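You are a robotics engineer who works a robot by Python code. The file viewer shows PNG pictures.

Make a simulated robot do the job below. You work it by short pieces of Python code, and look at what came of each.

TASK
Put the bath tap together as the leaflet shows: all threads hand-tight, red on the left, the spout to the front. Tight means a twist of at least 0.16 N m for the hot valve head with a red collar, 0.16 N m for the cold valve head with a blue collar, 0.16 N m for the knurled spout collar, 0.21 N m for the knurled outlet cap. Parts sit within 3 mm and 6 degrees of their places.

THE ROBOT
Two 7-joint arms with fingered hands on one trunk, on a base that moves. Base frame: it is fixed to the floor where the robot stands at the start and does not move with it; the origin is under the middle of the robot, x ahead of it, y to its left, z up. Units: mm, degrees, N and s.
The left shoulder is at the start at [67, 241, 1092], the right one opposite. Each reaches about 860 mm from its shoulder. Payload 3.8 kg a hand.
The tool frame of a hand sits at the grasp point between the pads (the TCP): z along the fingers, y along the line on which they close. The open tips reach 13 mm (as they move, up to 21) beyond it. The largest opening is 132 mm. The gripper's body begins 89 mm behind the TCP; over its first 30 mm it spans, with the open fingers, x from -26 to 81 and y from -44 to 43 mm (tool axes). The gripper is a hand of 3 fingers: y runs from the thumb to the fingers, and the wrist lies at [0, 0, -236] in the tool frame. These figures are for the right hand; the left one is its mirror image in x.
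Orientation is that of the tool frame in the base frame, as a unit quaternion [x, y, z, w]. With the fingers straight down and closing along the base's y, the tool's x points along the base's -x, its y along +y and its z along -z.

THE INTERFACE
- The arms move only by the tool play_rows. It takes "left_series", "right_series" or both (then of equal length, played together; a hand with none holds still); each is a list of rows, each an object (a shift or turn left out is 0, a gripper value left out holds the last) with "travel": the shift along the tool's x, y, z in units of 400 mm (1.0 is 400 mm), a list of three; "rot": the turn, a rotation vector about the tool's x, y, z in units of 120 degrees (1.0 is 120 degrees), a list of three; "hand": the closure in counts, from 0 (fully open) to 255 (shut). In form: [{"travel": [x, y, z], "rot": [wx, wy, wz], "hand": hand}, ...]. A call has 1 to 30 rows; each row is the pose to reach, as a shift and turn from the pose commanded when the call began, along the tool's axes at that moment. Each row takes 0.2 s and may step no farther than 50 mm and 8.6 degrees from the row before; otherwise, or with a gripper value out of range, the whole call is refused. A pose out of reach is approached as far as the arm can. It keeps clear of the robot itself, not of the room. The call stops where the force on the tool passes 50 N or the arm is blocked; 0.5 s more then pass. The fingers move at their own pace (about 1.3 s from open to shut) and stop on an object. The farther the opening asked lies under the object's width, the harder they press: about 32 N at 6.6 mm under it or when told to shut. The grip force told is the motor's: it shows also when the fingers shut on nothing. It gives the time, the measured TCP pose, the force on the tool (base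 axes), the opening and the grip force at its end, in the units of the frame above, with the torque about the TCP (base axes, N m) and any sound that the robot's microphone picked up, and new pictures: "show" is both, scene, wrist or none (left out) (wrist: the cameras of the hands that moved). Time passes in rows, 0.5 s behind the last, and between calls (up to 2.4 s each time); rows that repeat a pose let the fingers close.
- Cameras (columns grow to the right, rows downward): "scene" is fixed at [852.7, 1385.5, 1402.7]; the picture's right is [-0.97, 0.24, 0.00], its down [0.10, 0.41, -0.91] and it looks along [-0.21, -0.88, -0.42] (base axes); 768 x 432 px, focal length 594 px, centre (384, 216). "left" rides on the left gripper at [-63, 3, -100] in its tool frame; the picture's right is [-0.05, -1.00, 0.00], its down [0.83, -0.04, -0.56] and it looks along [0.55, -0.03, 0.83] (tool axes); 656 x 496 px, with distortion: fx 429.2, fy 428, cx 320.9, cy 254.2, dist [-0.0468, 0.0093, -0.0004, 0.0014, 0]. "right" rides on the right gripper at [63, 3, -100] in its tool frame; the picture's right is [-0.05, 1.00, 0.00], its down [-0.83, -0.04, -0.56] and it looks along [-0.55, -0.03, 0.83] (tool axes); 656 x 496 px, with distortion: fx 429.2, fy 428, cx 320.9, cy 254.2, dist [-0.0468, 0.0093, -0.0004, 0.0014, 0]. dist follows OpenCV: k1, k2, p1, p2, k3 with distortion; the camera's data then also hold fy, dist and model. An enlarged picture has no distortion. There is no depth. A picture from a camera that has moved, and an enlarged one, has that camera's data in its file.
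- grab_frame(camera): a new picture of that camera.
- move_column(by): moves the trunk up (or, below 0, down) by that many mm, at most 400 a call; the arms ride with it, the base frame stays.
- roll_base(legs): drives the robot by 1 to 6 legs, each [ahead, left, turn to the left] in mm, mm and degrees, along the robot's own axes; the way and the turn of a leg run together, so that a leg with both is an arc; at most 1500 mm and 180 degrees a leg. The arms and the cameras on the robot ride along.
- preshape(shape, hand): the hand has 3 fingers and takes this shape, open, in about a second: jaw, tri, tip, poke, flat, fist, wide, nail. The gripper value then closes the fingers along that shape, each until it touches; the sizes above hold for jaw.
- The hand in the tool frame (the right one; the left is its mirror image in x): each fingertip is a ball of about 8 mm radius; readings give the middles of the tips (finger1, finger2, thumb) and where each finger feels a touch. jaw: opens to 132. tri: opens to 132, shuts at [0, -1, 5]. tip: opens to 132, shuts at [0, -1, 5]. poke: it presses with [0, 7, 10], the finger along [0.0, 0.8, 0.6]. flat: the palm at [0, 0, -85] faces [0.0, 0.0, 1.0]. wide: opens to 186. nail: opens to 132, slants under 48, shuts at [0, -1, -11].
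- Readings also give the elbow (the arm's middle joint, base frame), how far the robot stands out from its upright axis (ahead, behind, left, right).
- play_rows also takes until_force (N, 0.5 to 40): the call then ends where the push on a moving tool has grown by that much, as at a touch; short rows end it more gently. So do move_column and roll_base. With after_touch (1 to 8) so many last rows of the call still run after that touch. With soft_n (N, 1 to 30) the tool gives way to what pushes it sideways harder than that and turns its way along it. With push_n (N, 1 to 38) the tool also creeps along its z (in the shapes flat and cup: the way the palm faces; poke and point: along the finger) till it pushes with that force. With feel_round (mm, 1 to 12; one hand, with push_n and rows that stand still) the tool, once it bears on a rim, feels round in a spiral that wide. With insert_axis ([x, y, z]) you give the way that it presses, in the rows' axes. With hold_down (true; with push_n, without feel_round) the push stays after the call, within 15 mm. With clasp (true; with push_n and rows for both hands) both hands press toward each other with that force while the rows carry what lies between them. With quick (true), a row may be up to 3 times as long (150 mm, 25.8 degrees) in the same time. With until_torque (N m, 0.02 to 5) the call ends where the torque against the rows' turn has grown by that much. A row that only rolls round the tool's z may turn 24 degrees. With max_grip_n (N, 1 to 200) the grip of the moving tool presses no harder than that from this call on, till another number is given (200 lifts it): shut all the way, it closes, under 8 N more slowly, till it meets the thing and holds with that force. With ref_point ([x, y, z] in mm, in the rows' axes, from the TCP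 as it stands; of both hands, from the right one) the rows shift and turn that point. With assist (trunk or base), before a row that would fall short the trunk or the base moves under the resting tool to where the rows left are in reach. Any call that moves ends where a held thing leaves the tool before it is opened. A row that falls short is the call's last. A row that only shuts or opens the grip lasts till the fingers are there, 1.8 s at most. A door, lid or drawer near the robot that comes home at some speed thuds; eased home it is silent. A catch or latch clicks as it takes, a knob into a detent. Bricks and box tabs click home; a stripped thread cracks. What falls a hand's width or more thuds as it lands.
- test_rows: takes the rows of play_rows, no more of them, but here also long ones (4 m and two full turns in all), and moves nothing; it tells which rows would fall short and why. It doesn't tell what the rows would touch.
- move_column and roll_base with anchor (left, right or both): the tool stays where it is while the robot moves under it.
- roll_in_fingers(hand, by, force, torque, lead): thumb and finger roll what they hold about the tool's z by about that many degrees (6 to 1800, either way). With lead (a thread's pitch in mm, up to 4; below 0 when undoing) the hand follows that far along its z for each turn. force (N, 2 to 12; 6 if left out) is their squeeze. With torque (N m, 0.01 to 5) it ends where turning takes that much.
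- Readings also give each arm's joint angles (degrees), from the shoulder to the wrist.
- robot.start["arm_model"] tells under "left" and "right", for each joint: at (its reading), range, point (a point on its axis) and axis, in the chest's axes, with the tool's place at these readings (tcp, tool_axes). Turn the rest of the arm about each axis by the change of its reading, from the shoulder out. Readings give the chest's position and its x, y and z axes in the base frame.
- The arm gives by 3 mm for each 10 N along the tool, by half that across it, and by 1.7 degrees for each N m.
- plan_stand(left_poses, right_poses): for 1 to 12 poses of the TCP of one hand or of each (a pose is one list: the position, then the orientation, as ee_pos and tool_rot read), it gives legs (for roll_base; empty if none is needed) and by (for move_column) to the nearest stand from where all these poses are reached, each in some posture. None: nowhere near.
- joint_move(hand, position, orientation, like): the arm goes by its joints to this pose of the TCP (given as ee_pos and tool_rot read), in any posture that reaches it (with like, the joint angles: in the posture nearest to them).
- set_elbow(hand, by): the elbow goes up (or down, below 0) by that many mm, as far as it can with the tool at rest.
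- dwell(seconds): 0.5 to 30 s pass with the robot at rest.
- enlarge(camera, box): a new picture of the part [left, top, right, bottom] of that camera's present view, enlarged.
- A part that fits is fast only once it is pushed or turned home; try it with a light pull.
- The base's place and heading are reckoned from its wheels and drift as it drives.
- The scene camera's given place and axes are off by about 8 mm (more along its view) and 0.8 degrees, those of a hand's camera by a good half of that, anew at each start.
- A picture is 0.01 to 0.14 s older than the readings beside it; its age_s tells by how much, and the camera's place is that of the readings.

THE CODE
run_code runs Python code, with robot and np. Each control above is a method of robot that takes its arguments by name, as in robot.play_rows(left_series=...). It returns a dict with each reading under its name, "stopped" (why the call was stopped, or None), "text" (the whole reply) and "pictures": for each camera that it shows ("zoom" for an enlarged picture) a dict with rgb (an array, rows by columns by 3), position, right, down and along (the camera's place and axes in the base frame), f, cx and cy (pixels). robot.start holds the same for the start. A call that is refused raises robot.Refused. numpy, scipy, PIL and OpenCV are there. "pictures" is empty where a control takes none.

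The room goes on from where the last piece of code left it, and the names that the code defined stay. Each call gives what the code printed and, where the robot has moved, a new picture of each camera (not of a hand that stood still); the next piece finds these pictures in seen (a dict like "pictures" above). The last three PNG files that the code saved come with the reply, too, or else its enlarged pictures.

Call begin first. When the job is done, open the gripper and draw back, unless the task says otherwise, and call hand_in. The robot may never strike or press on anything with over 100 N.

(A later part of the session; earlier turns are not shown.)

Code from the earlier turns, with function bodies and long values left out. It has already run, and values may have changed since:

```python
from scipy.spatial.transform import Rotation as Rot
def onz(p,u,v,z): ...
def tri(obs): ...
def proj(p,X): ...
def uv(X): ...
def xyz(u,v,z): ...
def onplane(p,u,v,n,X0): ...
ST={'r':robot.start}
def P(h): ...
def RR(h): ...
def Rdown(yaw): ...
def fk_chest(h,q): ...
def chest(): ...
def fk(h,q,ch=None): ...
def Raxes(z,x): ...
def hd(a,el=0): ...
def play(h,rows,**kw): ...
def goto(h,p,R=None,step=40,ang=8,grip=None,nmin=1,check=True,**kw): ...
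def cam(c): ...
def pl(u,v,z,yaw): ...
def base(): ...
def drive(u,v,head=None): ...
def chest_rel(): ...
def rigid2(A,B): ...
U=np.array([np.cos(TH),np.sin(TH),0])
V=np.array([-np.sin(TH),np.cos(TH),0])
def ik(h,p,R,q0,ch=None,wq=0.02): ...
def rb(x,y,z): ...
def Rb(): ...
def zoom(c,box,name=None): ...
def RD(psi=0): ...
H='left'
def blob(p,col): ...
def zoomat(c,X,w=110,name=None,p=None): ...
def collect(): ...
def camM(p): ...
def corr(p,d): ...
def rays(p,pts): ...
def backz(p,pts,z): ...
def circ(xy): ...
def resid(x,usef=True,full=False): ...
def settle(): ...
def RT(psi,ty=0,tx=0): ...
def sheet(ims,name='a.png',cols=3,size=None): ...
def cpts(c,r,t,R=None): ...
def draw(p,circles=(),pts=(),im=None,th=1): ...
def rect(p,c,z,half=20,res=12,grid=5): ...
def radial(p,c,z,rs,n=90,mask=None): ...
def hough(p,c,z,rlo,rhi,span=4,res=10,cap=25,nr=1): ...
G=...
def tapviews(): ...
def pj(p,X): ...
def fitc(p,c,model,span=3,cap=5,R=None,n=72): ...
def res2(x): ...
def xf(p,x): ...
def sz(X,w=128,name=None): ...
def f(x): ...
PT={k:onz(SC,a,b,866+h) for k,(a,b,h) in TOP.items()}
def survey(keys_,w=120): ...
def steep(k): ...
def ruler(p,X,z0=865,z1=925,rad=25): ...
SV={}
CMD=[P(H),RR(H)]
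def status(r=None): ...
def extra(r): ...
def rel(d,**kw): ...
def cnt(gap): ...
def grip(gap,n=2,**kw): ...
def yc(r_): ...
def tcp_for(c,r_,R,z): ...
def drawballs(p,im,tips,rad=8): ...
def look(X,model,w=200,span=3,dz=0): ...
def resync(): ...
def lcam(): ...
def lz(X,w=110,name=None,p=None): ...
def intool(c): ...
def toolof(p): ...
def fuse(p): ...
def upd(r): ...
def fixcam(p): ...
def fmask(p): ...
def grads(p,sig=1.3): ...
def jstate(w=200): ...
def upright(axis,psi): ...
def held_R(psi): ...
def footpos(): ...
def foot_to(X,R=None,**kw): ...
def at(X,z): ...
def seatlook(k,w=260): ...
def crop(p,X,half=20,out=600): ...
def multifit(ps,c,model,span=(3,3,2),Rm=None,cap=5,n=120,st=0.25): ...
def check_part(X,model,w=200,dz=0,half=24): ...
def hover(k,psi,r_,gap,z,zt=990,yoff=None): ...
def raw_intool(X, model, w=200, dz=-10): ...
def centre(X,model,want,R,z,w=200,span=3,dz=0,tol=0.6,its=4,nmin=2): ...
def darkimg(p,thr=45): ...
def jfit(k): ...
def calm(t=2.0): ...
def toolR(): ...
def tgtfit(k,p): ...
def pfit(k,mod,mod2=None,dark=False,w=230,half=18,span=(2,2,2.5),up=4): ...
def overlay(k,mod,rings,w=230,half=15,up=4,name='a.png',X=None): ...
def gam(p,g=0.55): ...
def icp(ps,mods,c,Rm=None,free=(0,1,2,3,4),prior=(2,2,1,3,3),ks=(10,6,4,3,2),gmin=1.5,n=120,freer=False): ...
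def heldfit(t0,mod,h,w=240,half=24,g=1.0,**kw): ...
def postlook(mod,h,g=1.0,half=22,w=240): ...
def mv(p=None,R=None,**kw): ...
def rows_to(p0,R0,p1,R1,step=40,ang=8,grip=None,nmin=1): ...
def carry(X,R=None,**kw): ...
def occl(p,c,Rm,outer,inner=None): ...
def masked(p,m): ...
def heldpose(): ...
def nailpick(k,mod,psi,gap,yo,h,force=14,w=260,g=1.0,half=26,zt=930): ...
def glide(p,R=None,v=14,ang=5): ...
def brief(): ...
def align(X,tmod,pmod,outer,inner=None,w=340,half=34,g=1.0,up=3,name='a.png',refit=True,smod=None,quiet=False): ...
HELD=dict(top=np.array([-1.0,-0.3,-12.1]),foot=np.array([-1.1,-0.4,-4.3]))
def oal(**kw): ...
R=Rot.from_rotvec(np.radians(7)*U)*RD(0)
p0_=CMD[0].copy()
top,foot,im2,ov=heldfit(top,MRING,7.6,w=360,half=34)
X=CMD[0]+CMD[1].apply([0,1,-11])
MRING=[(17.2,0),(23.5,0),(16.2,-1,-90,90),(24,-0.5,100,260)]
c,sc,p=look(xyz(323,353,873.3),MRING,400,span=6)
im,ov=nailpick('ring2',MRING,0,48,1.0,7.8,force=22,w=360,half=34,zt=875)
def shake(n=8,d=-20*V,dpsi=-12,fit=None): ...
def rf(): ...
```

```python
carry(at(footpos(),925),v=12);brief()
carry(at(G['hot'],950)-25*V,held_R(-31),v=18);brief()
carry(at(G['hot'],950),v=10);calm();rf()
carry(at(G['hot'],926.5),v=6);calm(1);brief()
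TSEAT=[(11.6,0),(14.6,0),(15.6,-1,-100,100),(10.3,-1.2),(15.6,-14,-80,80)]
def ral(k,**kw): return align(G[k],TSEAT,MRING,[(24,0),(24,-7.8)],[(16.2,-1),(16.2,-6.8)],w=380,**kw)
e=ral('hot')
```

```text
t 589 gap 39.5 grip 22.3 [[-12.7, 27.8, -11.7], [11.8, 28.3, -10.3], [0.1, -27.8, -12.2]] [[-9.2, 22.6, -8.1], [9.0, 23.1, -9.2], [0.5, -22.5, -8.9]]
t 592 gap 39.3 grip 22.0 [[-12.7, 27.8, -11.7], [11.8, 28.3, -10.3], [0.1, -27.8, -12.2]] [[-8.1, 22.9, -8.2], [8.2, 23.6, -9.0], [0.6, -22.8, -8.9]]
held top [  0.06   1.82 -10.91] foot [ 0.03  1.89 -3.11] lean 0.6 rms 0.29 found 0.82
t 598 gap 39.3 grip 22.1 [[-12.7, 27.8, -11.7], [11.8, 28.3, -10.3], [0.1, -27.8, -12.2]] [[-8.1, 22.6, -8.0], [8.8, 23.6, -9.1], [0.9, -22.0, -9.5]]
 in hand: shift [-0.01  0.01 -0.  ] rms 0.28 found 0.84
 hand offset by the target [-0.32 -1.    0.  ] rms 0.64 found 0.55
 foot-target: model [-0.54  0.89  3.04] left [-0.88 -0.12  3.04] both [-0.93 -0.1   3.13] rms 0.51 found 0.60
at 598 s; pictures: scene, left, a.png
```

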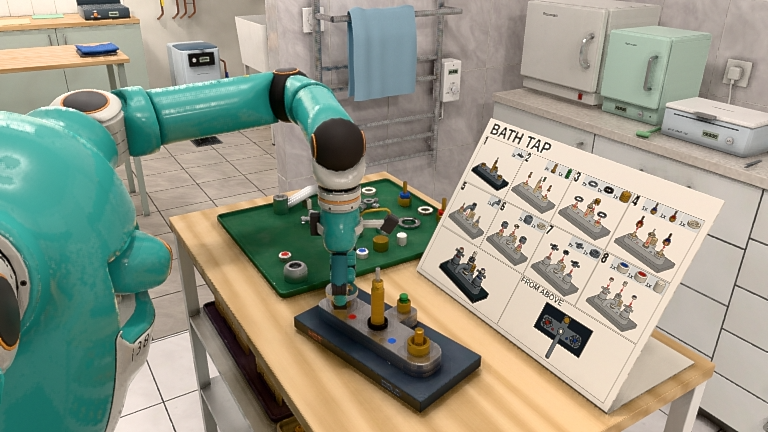

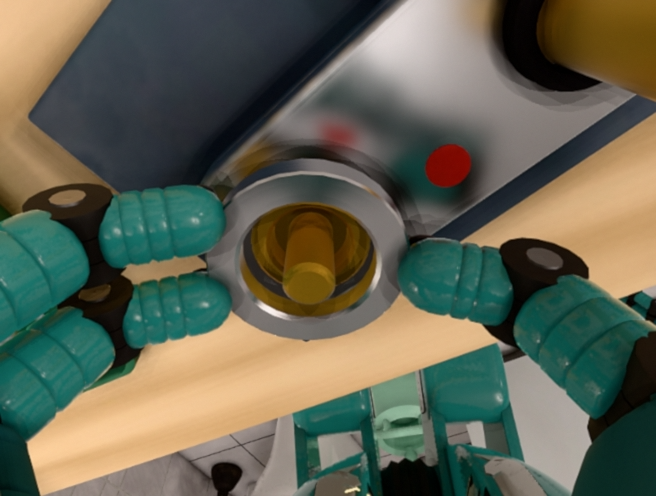

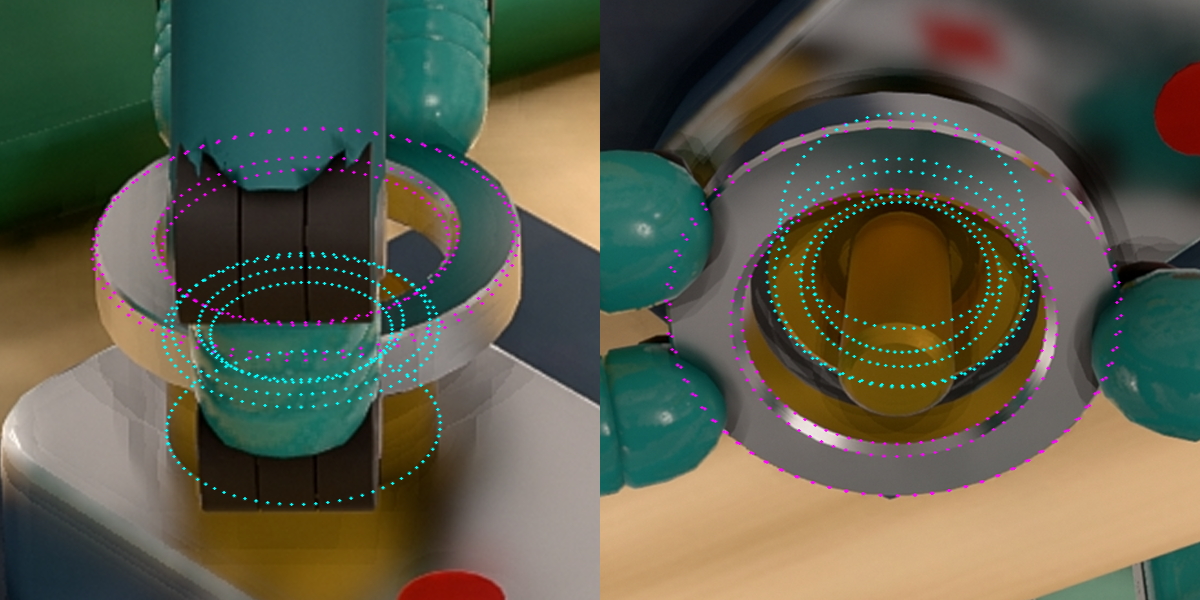

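```python
def converge(fn,dz=1.5,tol=0.45,its=4,e=None):
    for i in range(its):
        if e is None: e=fn()
        if np.linalg.norm(e[:2])<tol and abs(e[2]-dz)<1.2: break
        g_=1.0 if np.linalg.norm(e[:2])>1.2 else 0.7
        rel([-g_*e[0],-g_*e[1],dz-e[2]]);settle();e=fn()
    return e
e=converge(lambda:ral('hot',quiet=True),e=e)
r=rel([-0.4*e[0],-0.4*e[1],-19],step=1,until_force=3);print(status(),uv(footpos()));brief()
X=at(G['hot'],912);sheet([crop(sz(X),X,36),crop(lz(X,400),X,36)],'b.png')
```

```text
foot-target: model [0.32 0.39 1.59] left [ 0.11 -0.69  1.59] both [ 0.07 -0.66  1.67] rms 0.58 found 0.61
 foot-target: model [0.39 0.45 1.48] left [0.59 0.15 1.48] both [0.52 0.18 1.6 ] rms 0.58 found 0.61
 foot-target: model [-0.14  0.14  1.17] left [ 0.15 -0.71  1.17] both [ 0.1  -0.69  1.26] rms 0.58 found 0.61
 foot-target: model [-0.31  0.37  1.24] left [ 0.1  -0.71  1.24] both [ 0.05 -0.69  1.31] rms 0.58 found 0.61
tcp [399.31 548.58 904.4 ] F [-0.1  0.   0.5] T [0.04 0.   0.  ] gap 39.4 grip 21.8 STOP: stopped in row 18 (left hand): the force on the tool changed by as much as was asked; the commanded pose now lies on the row's line, as far along as the tool got [398.36 546.91 907.5 ]
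t 606 gap 39.4 grip 21.8 [[-12.7, 27.8, -11.7], [11.8, 28.3, -10.3], [0.1, -27.8, -12.2]] [[-7.6, 23.1, -7.5], [8.9, 22.8, -9.4], [0.7, -22.4, -7.9]]
at 606 s; pictures: scene, left, a.png, b.png
```

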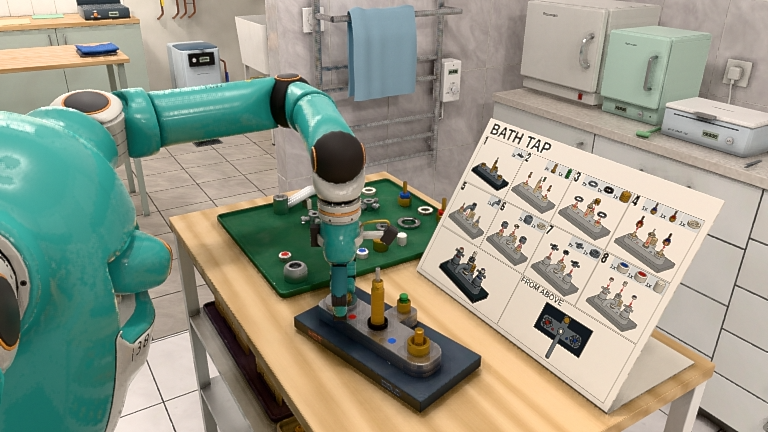

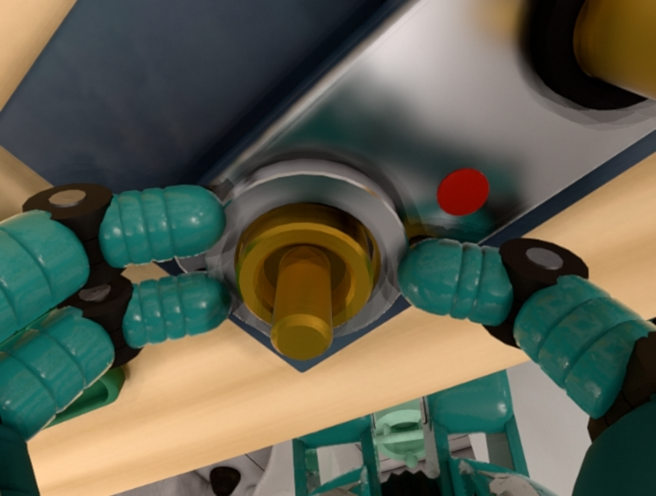

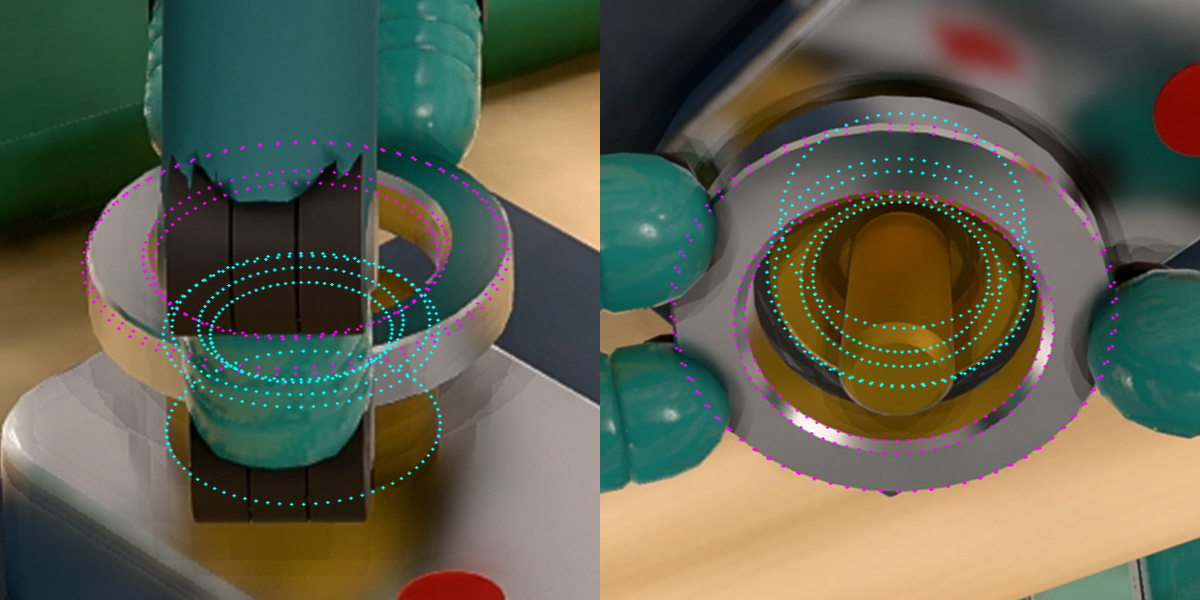

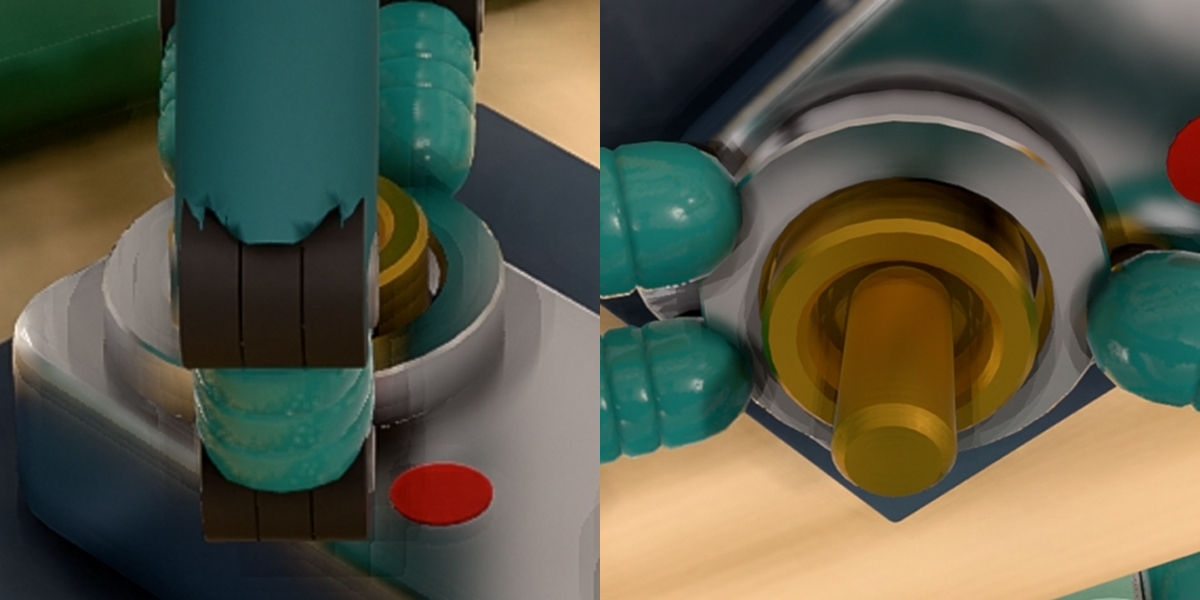

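```python
r=rel([0,0,0.5]);r=grip(48,3)
r=rel([0,0,50],step=8);X=at(G['hot'],916.3);a=draw(crop(sz(X),X,36),[(X,23.5),(X-[0,0,7.8],24)])
glide(xyz(300,400,1000),RD(0),v=30);grip(110,1)
glide(xyz(90,240,1010),RT(0,-30),v=30);calm(1)
p0=lcam();FV={}
for k,X in dict(w1=xyz(94,113,873),blue=xyz(55,205,895),w2=xyz(42,270,873),red=xyz(45,335,895)).items():
    FV[k]=lz(X,170,p=p0)
sheet([a]+list(FV.values()),size=(656,502))
```

```text
at 618 s; pictures: scene, left, a.png
```

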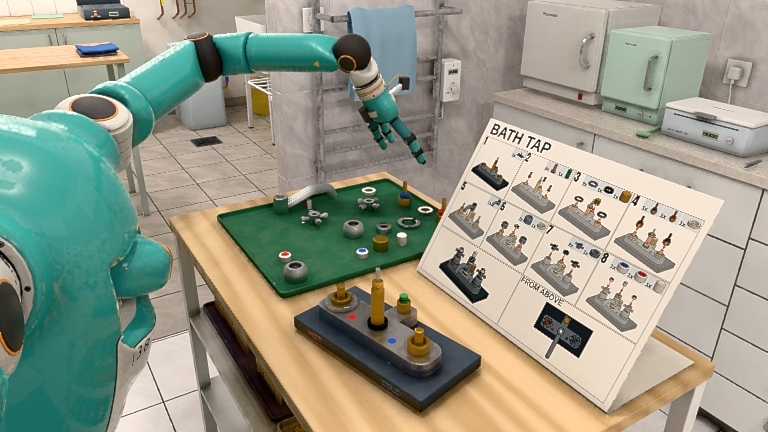

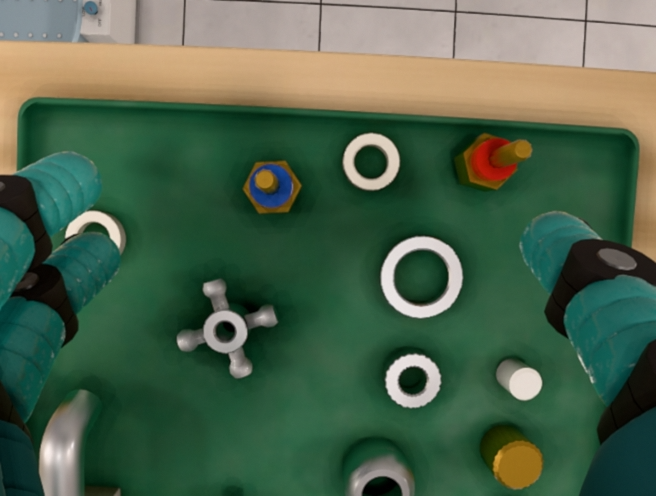

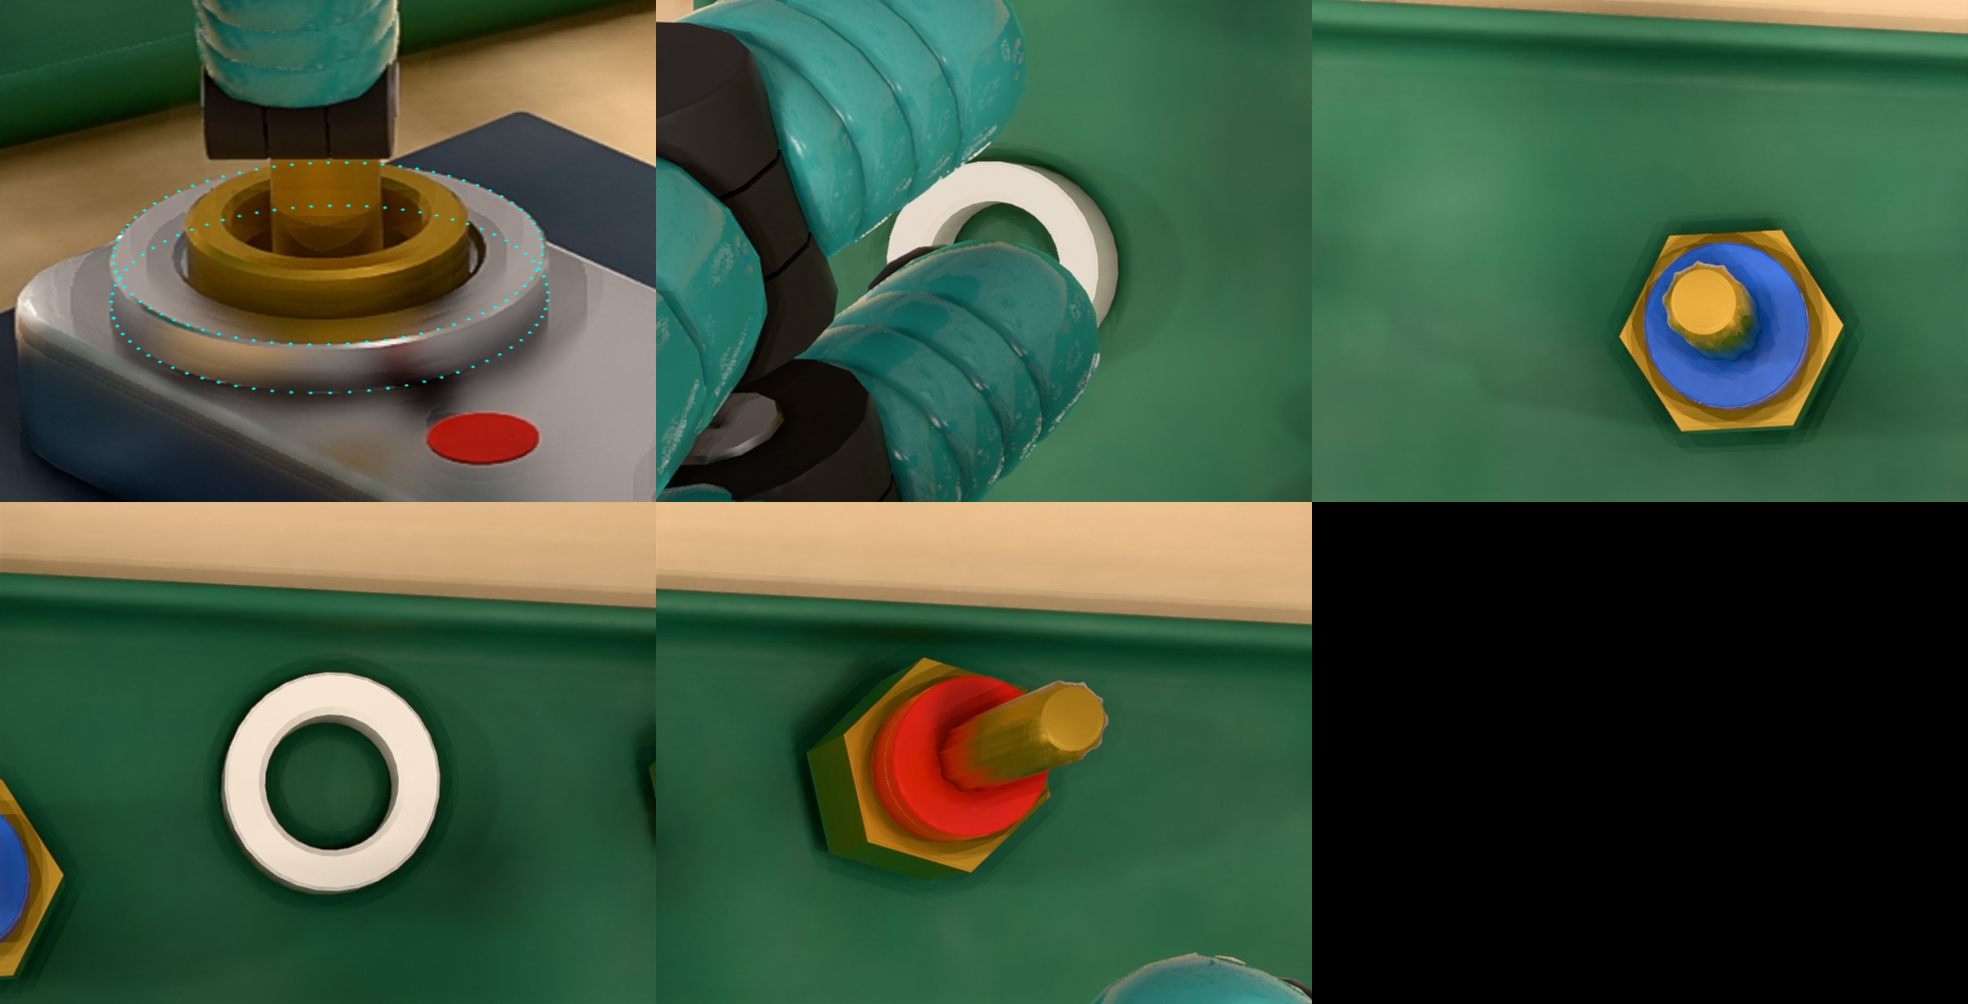

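```python
for k,a,b in [('blue',(1703-1312,302),(382.5,165.5)),('red',(1072-656,716-502),(395.5,163))]:
    X,e=tri([(FV[k],*a),(SV[k],*b)]);PT[k]=X;print(k,uv(X),e)
print(hough(FV['w2'],onz(FV['w2'],331,781-502,873.5),873.5,8,17,2));PT['w2']=onz(FV['w2'],331,781-502,873.5);print(uv(PT['w2']))
PT['w1']=onz(FV['w1'],993-656,268,873.5);print(uv(PT['w1']))
for k,pts in dict(blue=[(1619,336),(1668,236),(1782,230),(1843,325),(1794,425),(1682,431)],red=[(843,735),(923,658),(1050,796),(971,872),(868,841)]).items():
    pts=np.array(pts)-([1312,0] if k=='blue' else [656,502])
    Q=backz(FV[k],pts,891);c,r_=circ(Q[:,:2]);print(k,uv(np.r_[c,891]),r_,[round(float(np.degrees(np.arctan2((q-c)@V[:2],(q-c)@U[:2]))%60),1) for q in Q[:,:2]])
PT['ring1']=xyz(110.7,304.2,873.3)
glide(xyz(130,300,980),RD(0),v=25)
im,ov=nailpick('ring1',MRING,0,48,1.2,7.8,force=22,w=360,half=34,zt=960)
r=rel([0,0,5]);shake(4,d=-10*V,dpsi=8,fit=rf)
sheet([im,ST['im']])
```

```text
blue [ 63.85 216.84 923.53] [0.3, 0.3]
red [ 44.49 333.74 923.33] [0.4, 0.4]
(array([502.92, 280.44, 873.5 ]), [(8.8, 0.5), (9.9, 1.0), (10.9, 0.69), (15.9, 1.0)])
[ 45.94 270.74 873.5 ]
[ 96.34 114.   873.5 ]
blue [ 64.41 217.   891.  ] 15.383862008191137 [35.1, 36.0, 35.1, 35.3, 35.8, 35.7]
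red [ 45.74 332.07 891.  ] 15.32576160567003 [16.7, 16.6, 16.2, 16.5, 16.2]
 seen [111.31 303.94 873.3 ] score 0.81 in tool [-0.77  2.53  6.6 ]
 seen [110.63 303.78 873.3 ] score 0.81 in tool [-0.02  0.92  1.25]
tcp [111.86 305.61 863.1 ] F [-0.4  0.2  0.9] T [0.02 0.   0.02] gap 48.6 grip 0.2 STOP: stopped in row 11 (left hand): the force on the tool changed by as much as was asked; the commanded pose now lies on the row's line, as far along as the tool got
tcp [110.07 303.99 862.5 ] F [ 0.5 -0.8  3.8] T [ 0.   -0.03  0.02] gap 48.7 grip 0.0  ['left_fingertips: [[-11.9, 31.5, -11.6], [11.7, 32.4, -11.2], [0.3, -34.1, -11.1]]', 'left_touch: [[-9.6, 27.8, -1.5], [12.0, 28.9, -3.1], [0.7, -27.4, -3.4]]']
tcp [109.11 305.25 861.6 ] F [-0.2  0.4  2.5] T [0.05 0.03 0.  ] gap 40.0 grip 21.5  ['left_fingertips: [[-12.5, 28.1, -11.4], [12.2, 28.6, -11.1], [0.1, -27.9, -12.5]]', 'left_touch: [[-8.1, 23.9, -8.3], [10.3, 23.4, -9.5], [2.5, -21.8, -8.8]]']
tcp [110.79 304.59 869.7 ] F [-0.4  0.3 -0.2] T [0.   0.   0.02] gap 39.2 grip 21.8  ['left_fingertips: [[-11.2, 27.4, -11.1], [12.2, 28.6, -11.1], [0.1, -27.9, -12.5]]', 'left_touch: [[-7.6, 22.8, -7.6], [10.3, 23.5, -9.4], [2.1, -21.6, -8.1]]']
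held top [  0.32   1.49 -11.13] foot [ 0.36  1.57 -3.33] lean 0.7 rms 0.24 found 0.84
t 635 gap 39.2 grip 22.1 [[-11.2, 27.4, -11.1], [12.2, 28.6, -11.1], [0.1, -27.9, -12.5]] [[-8.5, 23.1, -7.2], [9.9, 23.2, -10.4], [2.3, -22.2, -8.1]]
t 636 gap 39.2 grip 22.3 [[-11.2, 27.4, -11.1], [12.2, 28.6, -11.1], [0.1, -27.9, -12.5]] [[-8.1, 23.0, -7.0], [9.7, 23.2, -10.4], [2.3, -22.3, -8.2]]
held top [  0.35   1.47 -11.1 ] foot [ 0.41  1.56 -3.3 ] lean 0.7 rms 0.27 found 0.84
t 637 gap 39.2 grip 22.2 [[-11.2, 27.4, -11.1], [12.2, 28.6, -11.1], [0.1, -27.9, -12.5]] [[-7.9, 22.7, -6.7], [9.6, 22.8, -10.8], [1.0, -22.6, -7.9]]
t 638 gap 39.2 grip 22.2 [[-11.2, 27.4, -11.1], [12.2, 28.6, -11.1], [0.1, -27.9, -12.5]] [[-7.2, 23.6, -6.8], [10.2, 23.7, -10.4], [2.1, -21.5, -8.2]]
held top [  0.34   1.47 -11.11] foot [ 0.4   1.56 -3.31] lean 0.8 rms 0.25 found 0.85
at 638 s; pictures: scene, left, a.png
```

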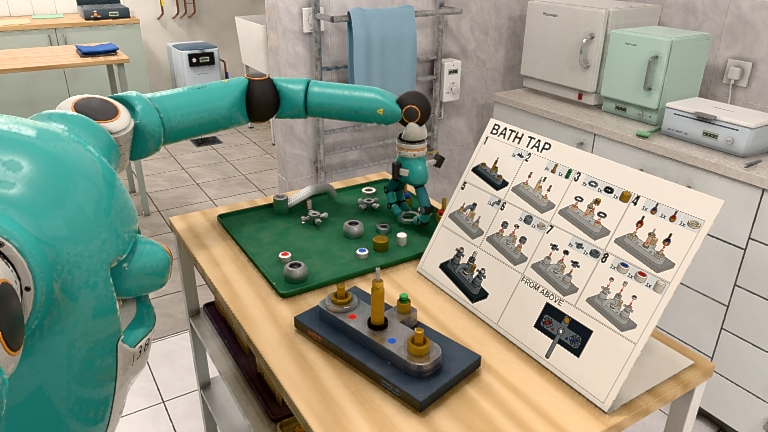

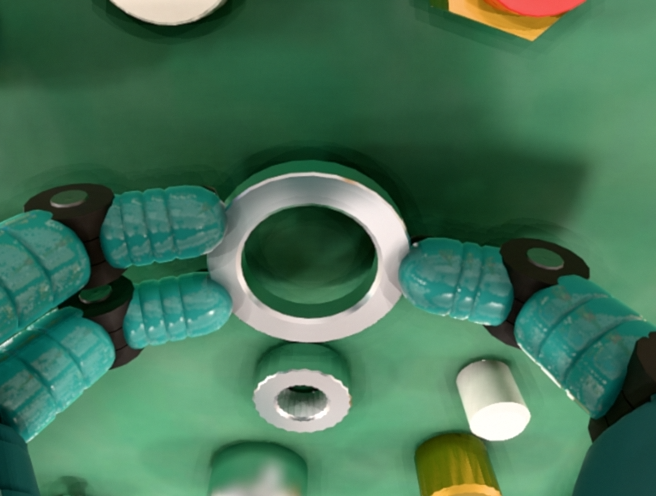

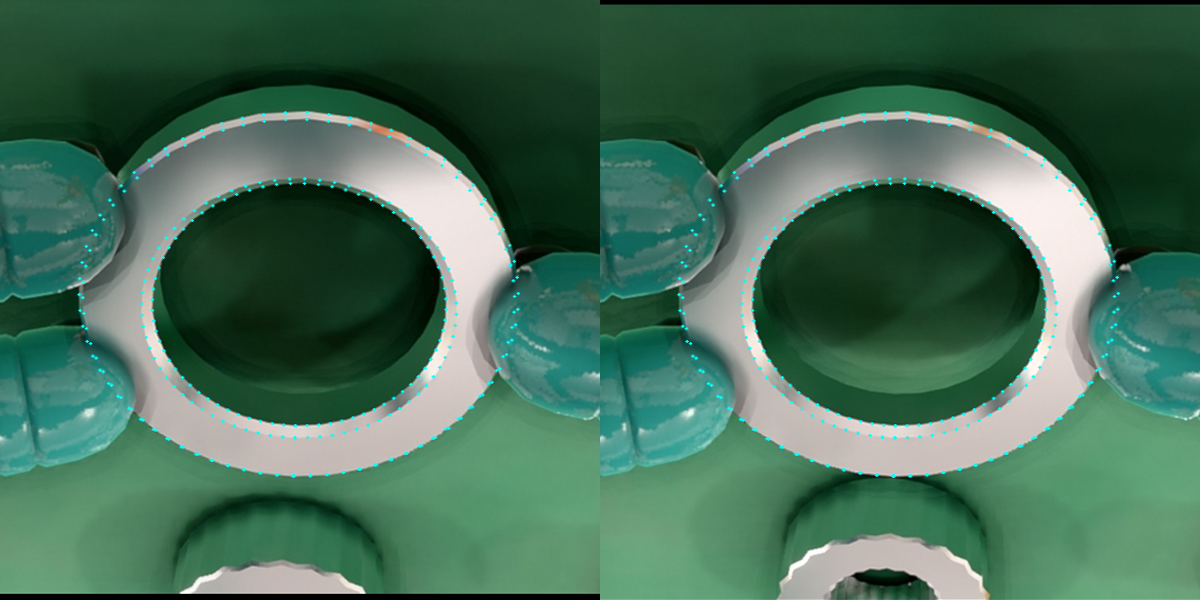

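```python
carry(at(footpos(),945),v=14);brief()
carry(xyz(300,400,990),RD(-10),v=22);brief()
carry(xyz(355,520,1018),held_R(-31),v=22);brief()
carry(at(G['cold'],1018),v=22);brief()
carry(at(G['cold'],950),v=14);calm();rf()
carry(at(G['cold'],926.5),v=6);calm(1);brief()
e=converge(lambda:ral('cold',quiet=True),its=3)
r=rel([-0.4*e[0],-0.4*e[1],-19],step=1,until_force=3);print(status(),uv(footpos()));brief()
X=at(G['cold'],912);sheet([crop(sz(X),X,36),crop(lz(X,400),X,36)],'b.png')
```

```text
t 640 gap 38.9 grip 22.1 [[-12.5, 27.8, -11.2], [12.2, 28.6, -11.1], [0.1, -27.9, -12.5]] [[-8.0, 22.9, -6.5], [9.6, 22.6, -10.0], [1.8, -22.0, -8.0]]
t 644 gap 38.9 grip 22.1 [[-12.5, 27.8, -11.2], [12.2, 28.6, -11.1], [0.1, -27.9, -12.5]] [[-7.5, 23.0, -6.7], [9.8, 23.0, -10.5], [1.0, -22.3, -7.8]]
t 646 gap 38.9 grip 22.0 [[-12.5, 27.8, -11.2], [12.2, 28.6, -11.1], [0.1, -27.9, -12.5]] [[-8.7, 22.3, -6.6], [9.8, 22.6, -10.4], [1.4, -22.1, -7.4]]
t 649 gap 38.9 grip 21.9 [[-12.5, 27.8, -11.2], [12.2, 28.6, -11.1], [0.1, -27.9, -12.5]] [[-7.9, 22.5, -7.1], [10.8, 23.6, -10.4], [2.7, -22.4, -7.1]]
held top [  0.3    1.63 -11.02] foot [ 0.3   1.72 -3.22] lean 0.7 rms 0.28 found 0.85
t 656 gap 38.6 grip 22.0 [[-12.5, 27.8, -11.2], [12.2, 28.6, -11.1], [0.1, -27.9, -12.5]] [[-7.8, 23.1, -7.1], [10.2, 22.2, -10.3], [2.0, -22.6, -6.9]]
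 foot-target: model [0.8  0.07 5.03] left [ 0.33 -0.42  5.01] both [ 0.29 -0.4   5.07] rms 0.43 found 0.49
 foot-target: model [0.91 0.79 1.31] left [1.03 0.29 1.2 ] both [0.96 0.33 1.3 ] rms 0.50 found 0.51
 foot-target: model [0.19 0.38 1.36] left [-0.39  0.14  1.03] both [-0.45  0.17  1.12] rms 0.44 found 0.52
 foot-target: model [0.38 0.19 1.5 ] left [-0.5   0.22  1.2 ] both [-0.52  0.23  1.22] rms 0.41 found 0.50
tcp [362.65 699.71 904.4 ] F [0.4 0.3 0.7] T [-0.03  0.02  0.03] gap 38.3 grip 21.8 STOP: stopped in row 20 (left hand): the force on the tool changed by as much as was asked; the commanded pose now lies on the row's line, as far along as the tool got [362.02 698.04 907.6 ]
t 664 gap 38.3 grip 21.8 [[-12.0, 27.4, -11.3], [12.2, 28.6, -11.1], [0.1, -27.9, -12.5]] [[-8.0, 23.3, -6.6], [9.5, 23.0, -10.4], [1.6, -22.4, -7.3]]
at 664 s; pictures: scene, left, a.png, b.png
```

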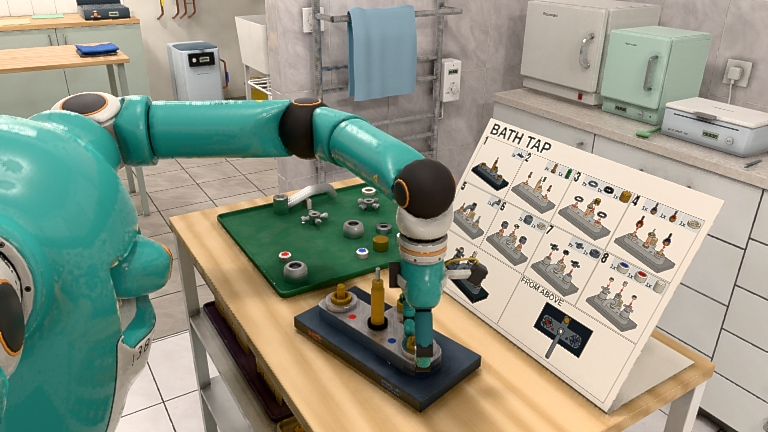

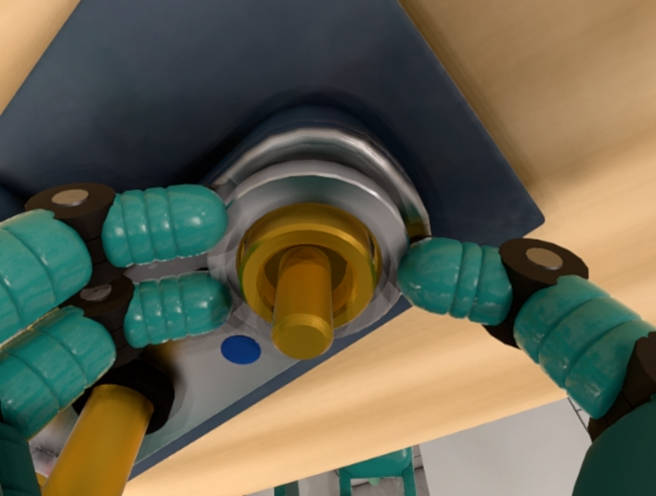

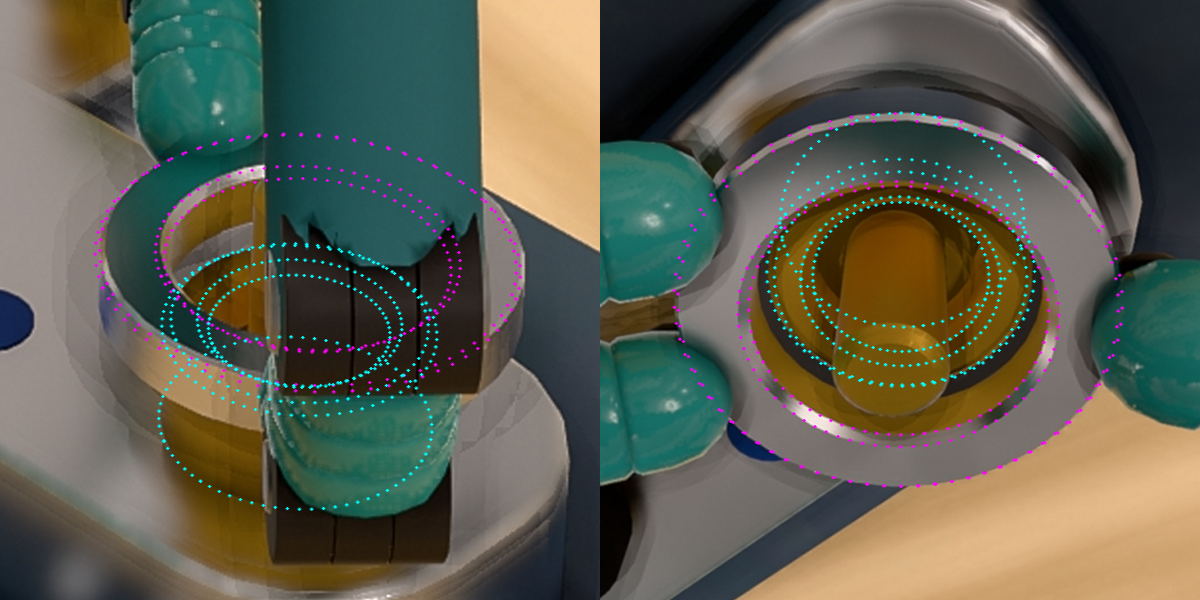

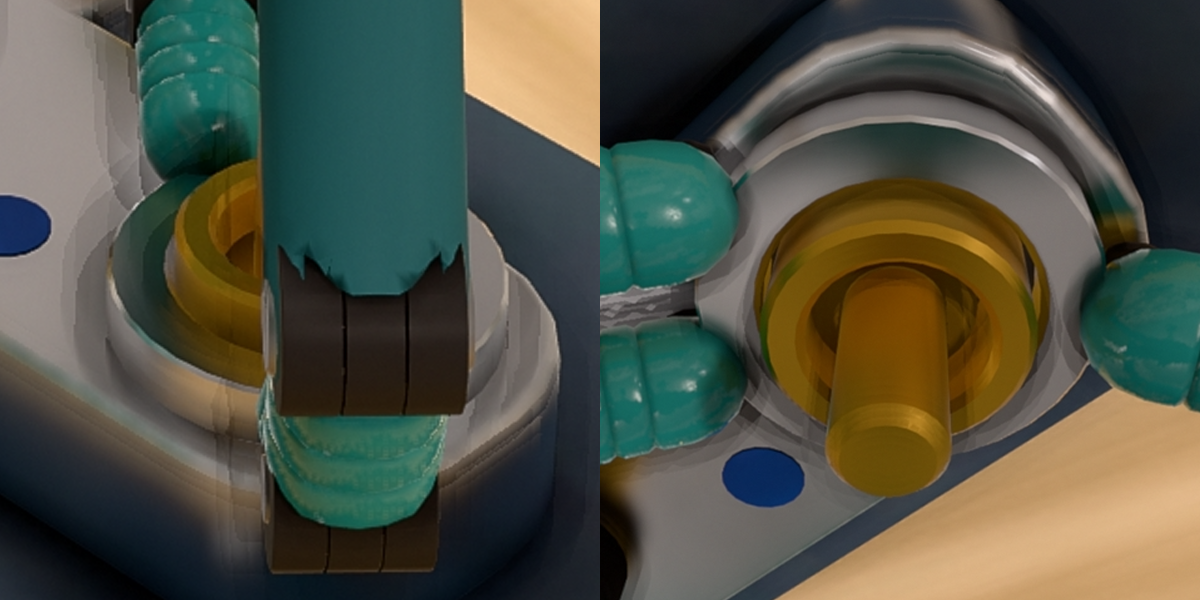

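```python
r=rel([0,0,0.5]);r=grip(48,3)
r=rel([0,0,50],step=8);X=at(G['cold'],916.3);a=draw(crop(sz(X),X,36),[(X,23.5),(X-[0,0,7.8],24)])
glide(at(CMD[0],1035),v=25);glide(xyz(300,420,1035),RD(0),v=30)
r=upd(robot.preshape(shape='tip',hand=H))
def tippick(k,mod,psi,gap,yo,h,zg,force=15,w=280,g=1.0,half=26,zt=950,lift=12,dz=-5):
    R=RD(psi);ztop=PT[k][2];glide(at(CMD[0],max(zt,CMD[0][2])),v=25)
    grip(gap,1);glide(at(PT[k],max(zt,CMD[0][2]))-R.apply([0,yo,0]),R,v=30,ang=8)
    glide(at(PT[k],ztop+18)-R.apply([0,yo,0]),R,v=20);calm(1.5)
    c,p=centre(PT[k],mod,(0,yo),R,ztop+16,w=w,dz=dz,its=3,tol=0.8);PT[k]=c
    r=mv(at(c,zg)-R.apply([0,yo,0]),R,step=4,until_force=3);print(status());assert not r['stopped'];settle()
    c,p=centre(PT[k],mod,(0,yo),R,zg,w=w+30,dz=dz,its=3,tol=0.7,nmin=1);t0=intool(c)
    r=play(H,[{'hand':255}]*3,max_grip_n=force);print(status());brief()
    r=rel([0,0,lift],step=3);print(status());brief()
    top,foot,im,ov=heldfit(t0,mod,h,w=w+30,half=half,g=g,prior=(2,2,0.4,3,3))
    HELD.update(top=top,foot=foot);return im,ov
MCAP=[(12.8,0),(14.7,-2,100,260),(14.7,-22.3,-70,70)]
PT['cap']=xyz(215.6,363.1,888)
im,ov=tippick('cap',MCAP,0,40,1.5,22.5,884.5,force=15)
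X=CMD[0]+CMD[1].apply(HELD['top'])
sheet([a,im,draw(crop(sz(X),X-[0,0,10],30),ov)])
```

```text
seen [216.33 362.83 888.  ] score 0.62 in tool [ 1.19  2.42 18.6 ]
 seen [216.46 363.04 888.  ] score 0.63 in tool [ 0.37  1.58 16.03]
tcp [217.38 363.01 885.7 ] F [-0.2 -1.   0.8] T [-0.01  0.    0.03] gap 38.9 grip 0.1 
 seen [215.59 363.55 888.  ] score 0.67 in tool [-0.97  0.71 -2.95]
 seen [215.14 363.13 888.  ] score 0.66 in tool [-0.63  2.16 -3.58]
 seen [215.5  363.38 888.  ] score 0.68 in tool [-0.    1.36 -3.6 ]
tcp [215.67 364.2  883.1 ] F [-0.1  0.7 -0.5] T [ 0.04 -0.05 -0.02] gap 21.7 grip 14.8 
t 687 gap 21.7 grip 14.8 [[-12.6, 19.4, 4.9], [12.1, 18.5, 5.1], [-0.1, -18.0, 3.8]] [[-7.8, 13.6, 5.1], [8.1, 14.0, 5.5], [0.0, -12.2, 3.8]]
tcp [216.07 365.12 896.2 ] F [ 0.4  0.3 -0.4] T [-0.02 -0.01  0.  ] gap 21.7 grip 15.3 
t 688 gap 21.7 grip 15.3 [[-12.6, 19.4, 4.9], [12.1, 18.5, 5.1], [-0.1, -18.0, 3.8]] [[-7.8, 12.8, 4.6], [8.5, 14.3, 4.9], [0.3, -12.4, 3.8]]
held top [-0.02  2.75 -4.46] foot [-0.66  2.04 18.02] lean 2.5 rms 0.60 found 0.92
at 688 s; pictures: scene, left, a.png
```

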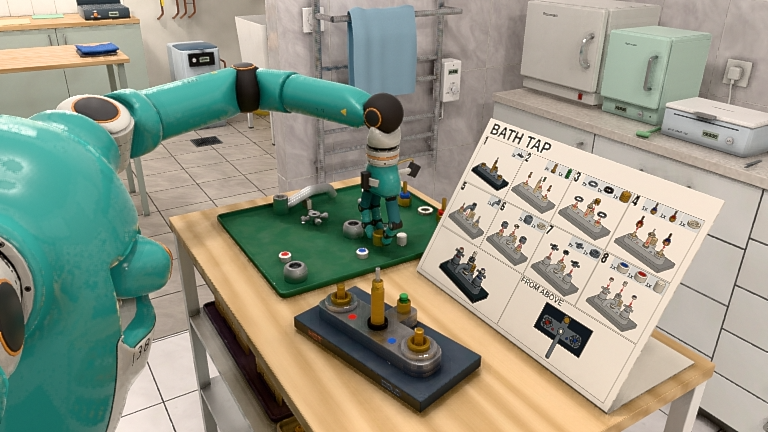

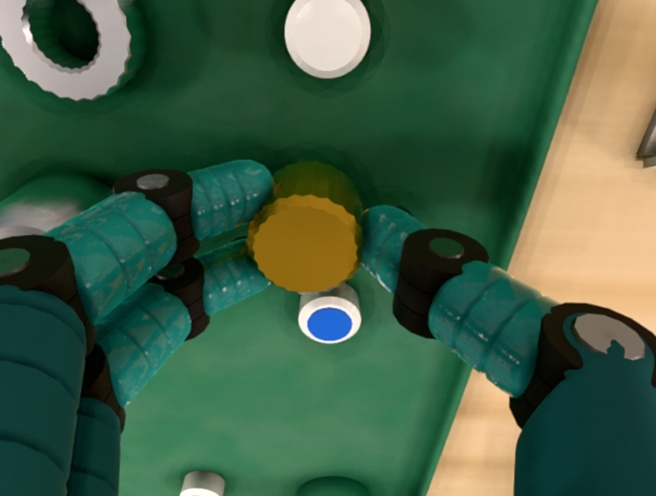

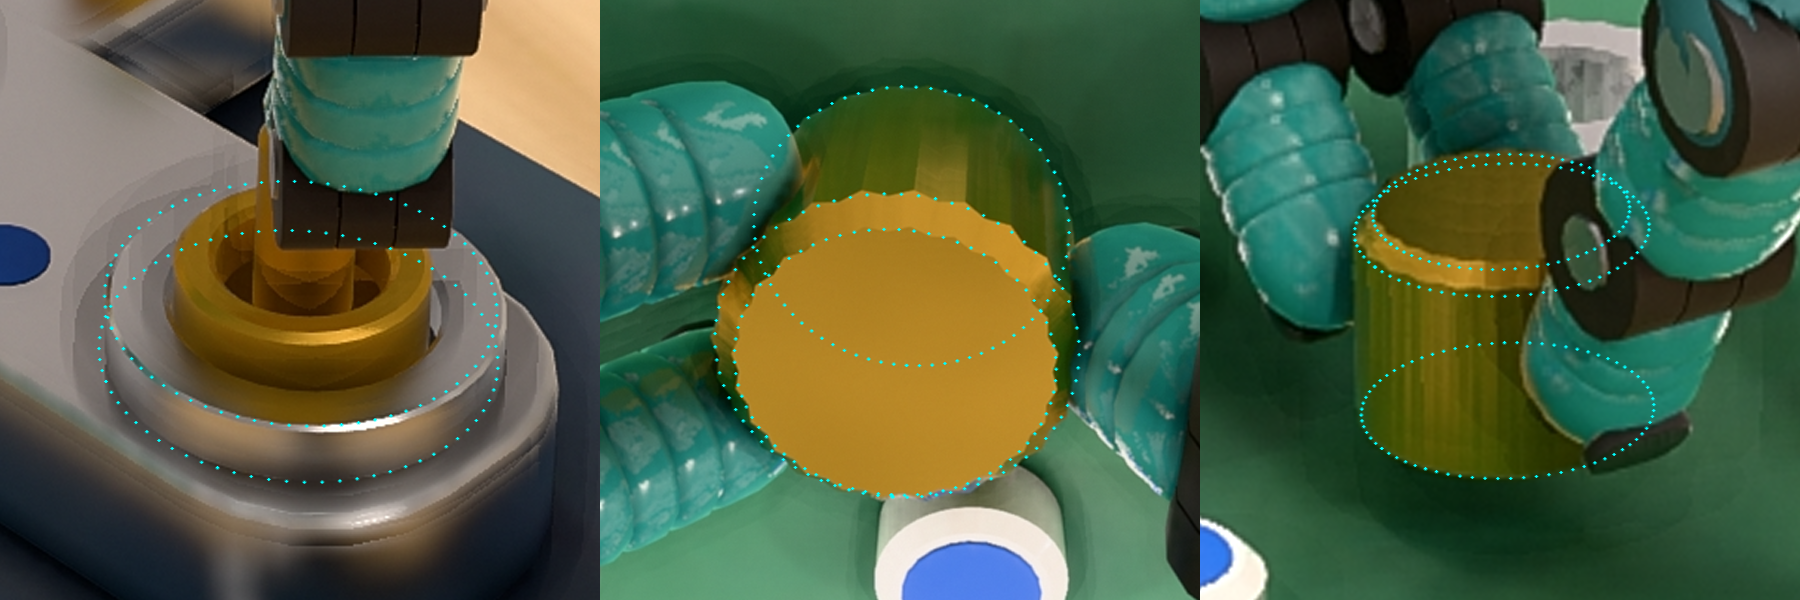

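```python
def sil(r_,z0,z1,n=6,a=87): return [m for z in np.linspace(z0,z1,n) for m in ((r_,z,a-3,a+3.1),(r_,z,-a-3,-a+3.1))]
def held2(mod,h,w=300,g=1.0,half=28,prior=(2,2,1.5,3,3),name='b.png',smod=None):
    """pose of the held part from both cameras (the scene gives depth and lean)"""
    top,Rm=heldpose();p=gam(lz(top-[0,0,h/2],w),g);s_=gam(sz(top-[0,0,h/2]),g)
    c,Rm,rms,fr=icp([p,s_],[mod,smod or mod],top,Rm,prior=prior,ks=(8,6,4,3,2,2))
    t=intool(c);f=intool(c-h*Rm[:,2]);print('held2 top',t,'foot',f,'world lean',np.degrees([Rm[:,2]@U,Rm[:,2]@V]),'rms %.2f found %.2f'%(rms,fr))
    ov=[(c+m[1]*Rm[:,2],m[0],None,Rm) for m in mod if len(m)==2 or m[3]-m[2]>20]
    sheet([draw(crop(p,c-[0,0,h/2],half),ov),draw(crop(s_,c-[0,0,h/2],half),ov)],name);return t,f
MCAP=[(12.8,0),(14.7,-2,100,260),(14.7,-22.8,-75,75)]+sil(14.9,-4,-21)
HELD['foot']=np.array([-0.1,2.3,18.4])
carry(at(footpos(),950),v=14)
carry(xyz(310,450,1000),held_R(30),v=22)
carry(at(G['out'],1000)-8*U,held_R(40),v=20);brief()
carry(at(G['out'],942),v=10);calm()
t,f=held2(MCAP,23)
```

```text
t 695 gap 21.3 grip 15.2 [[-12.5, 17.9, 5.2], [12.0, 19.1, 4.9], [0.1, -17.7, 3.1]] [[-8.2, 13.4, 5.5], [7.7, 15.0, 4.6], [0.4, -12.7, 4.2]]
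held2 top [-0.78  1.97 -5.51] foot [-0.82  1.75 17.49] world lean [-0.33  0.35] rms 0.75 found 0.78
at 700 s; pictures: scene, left, b.png
```

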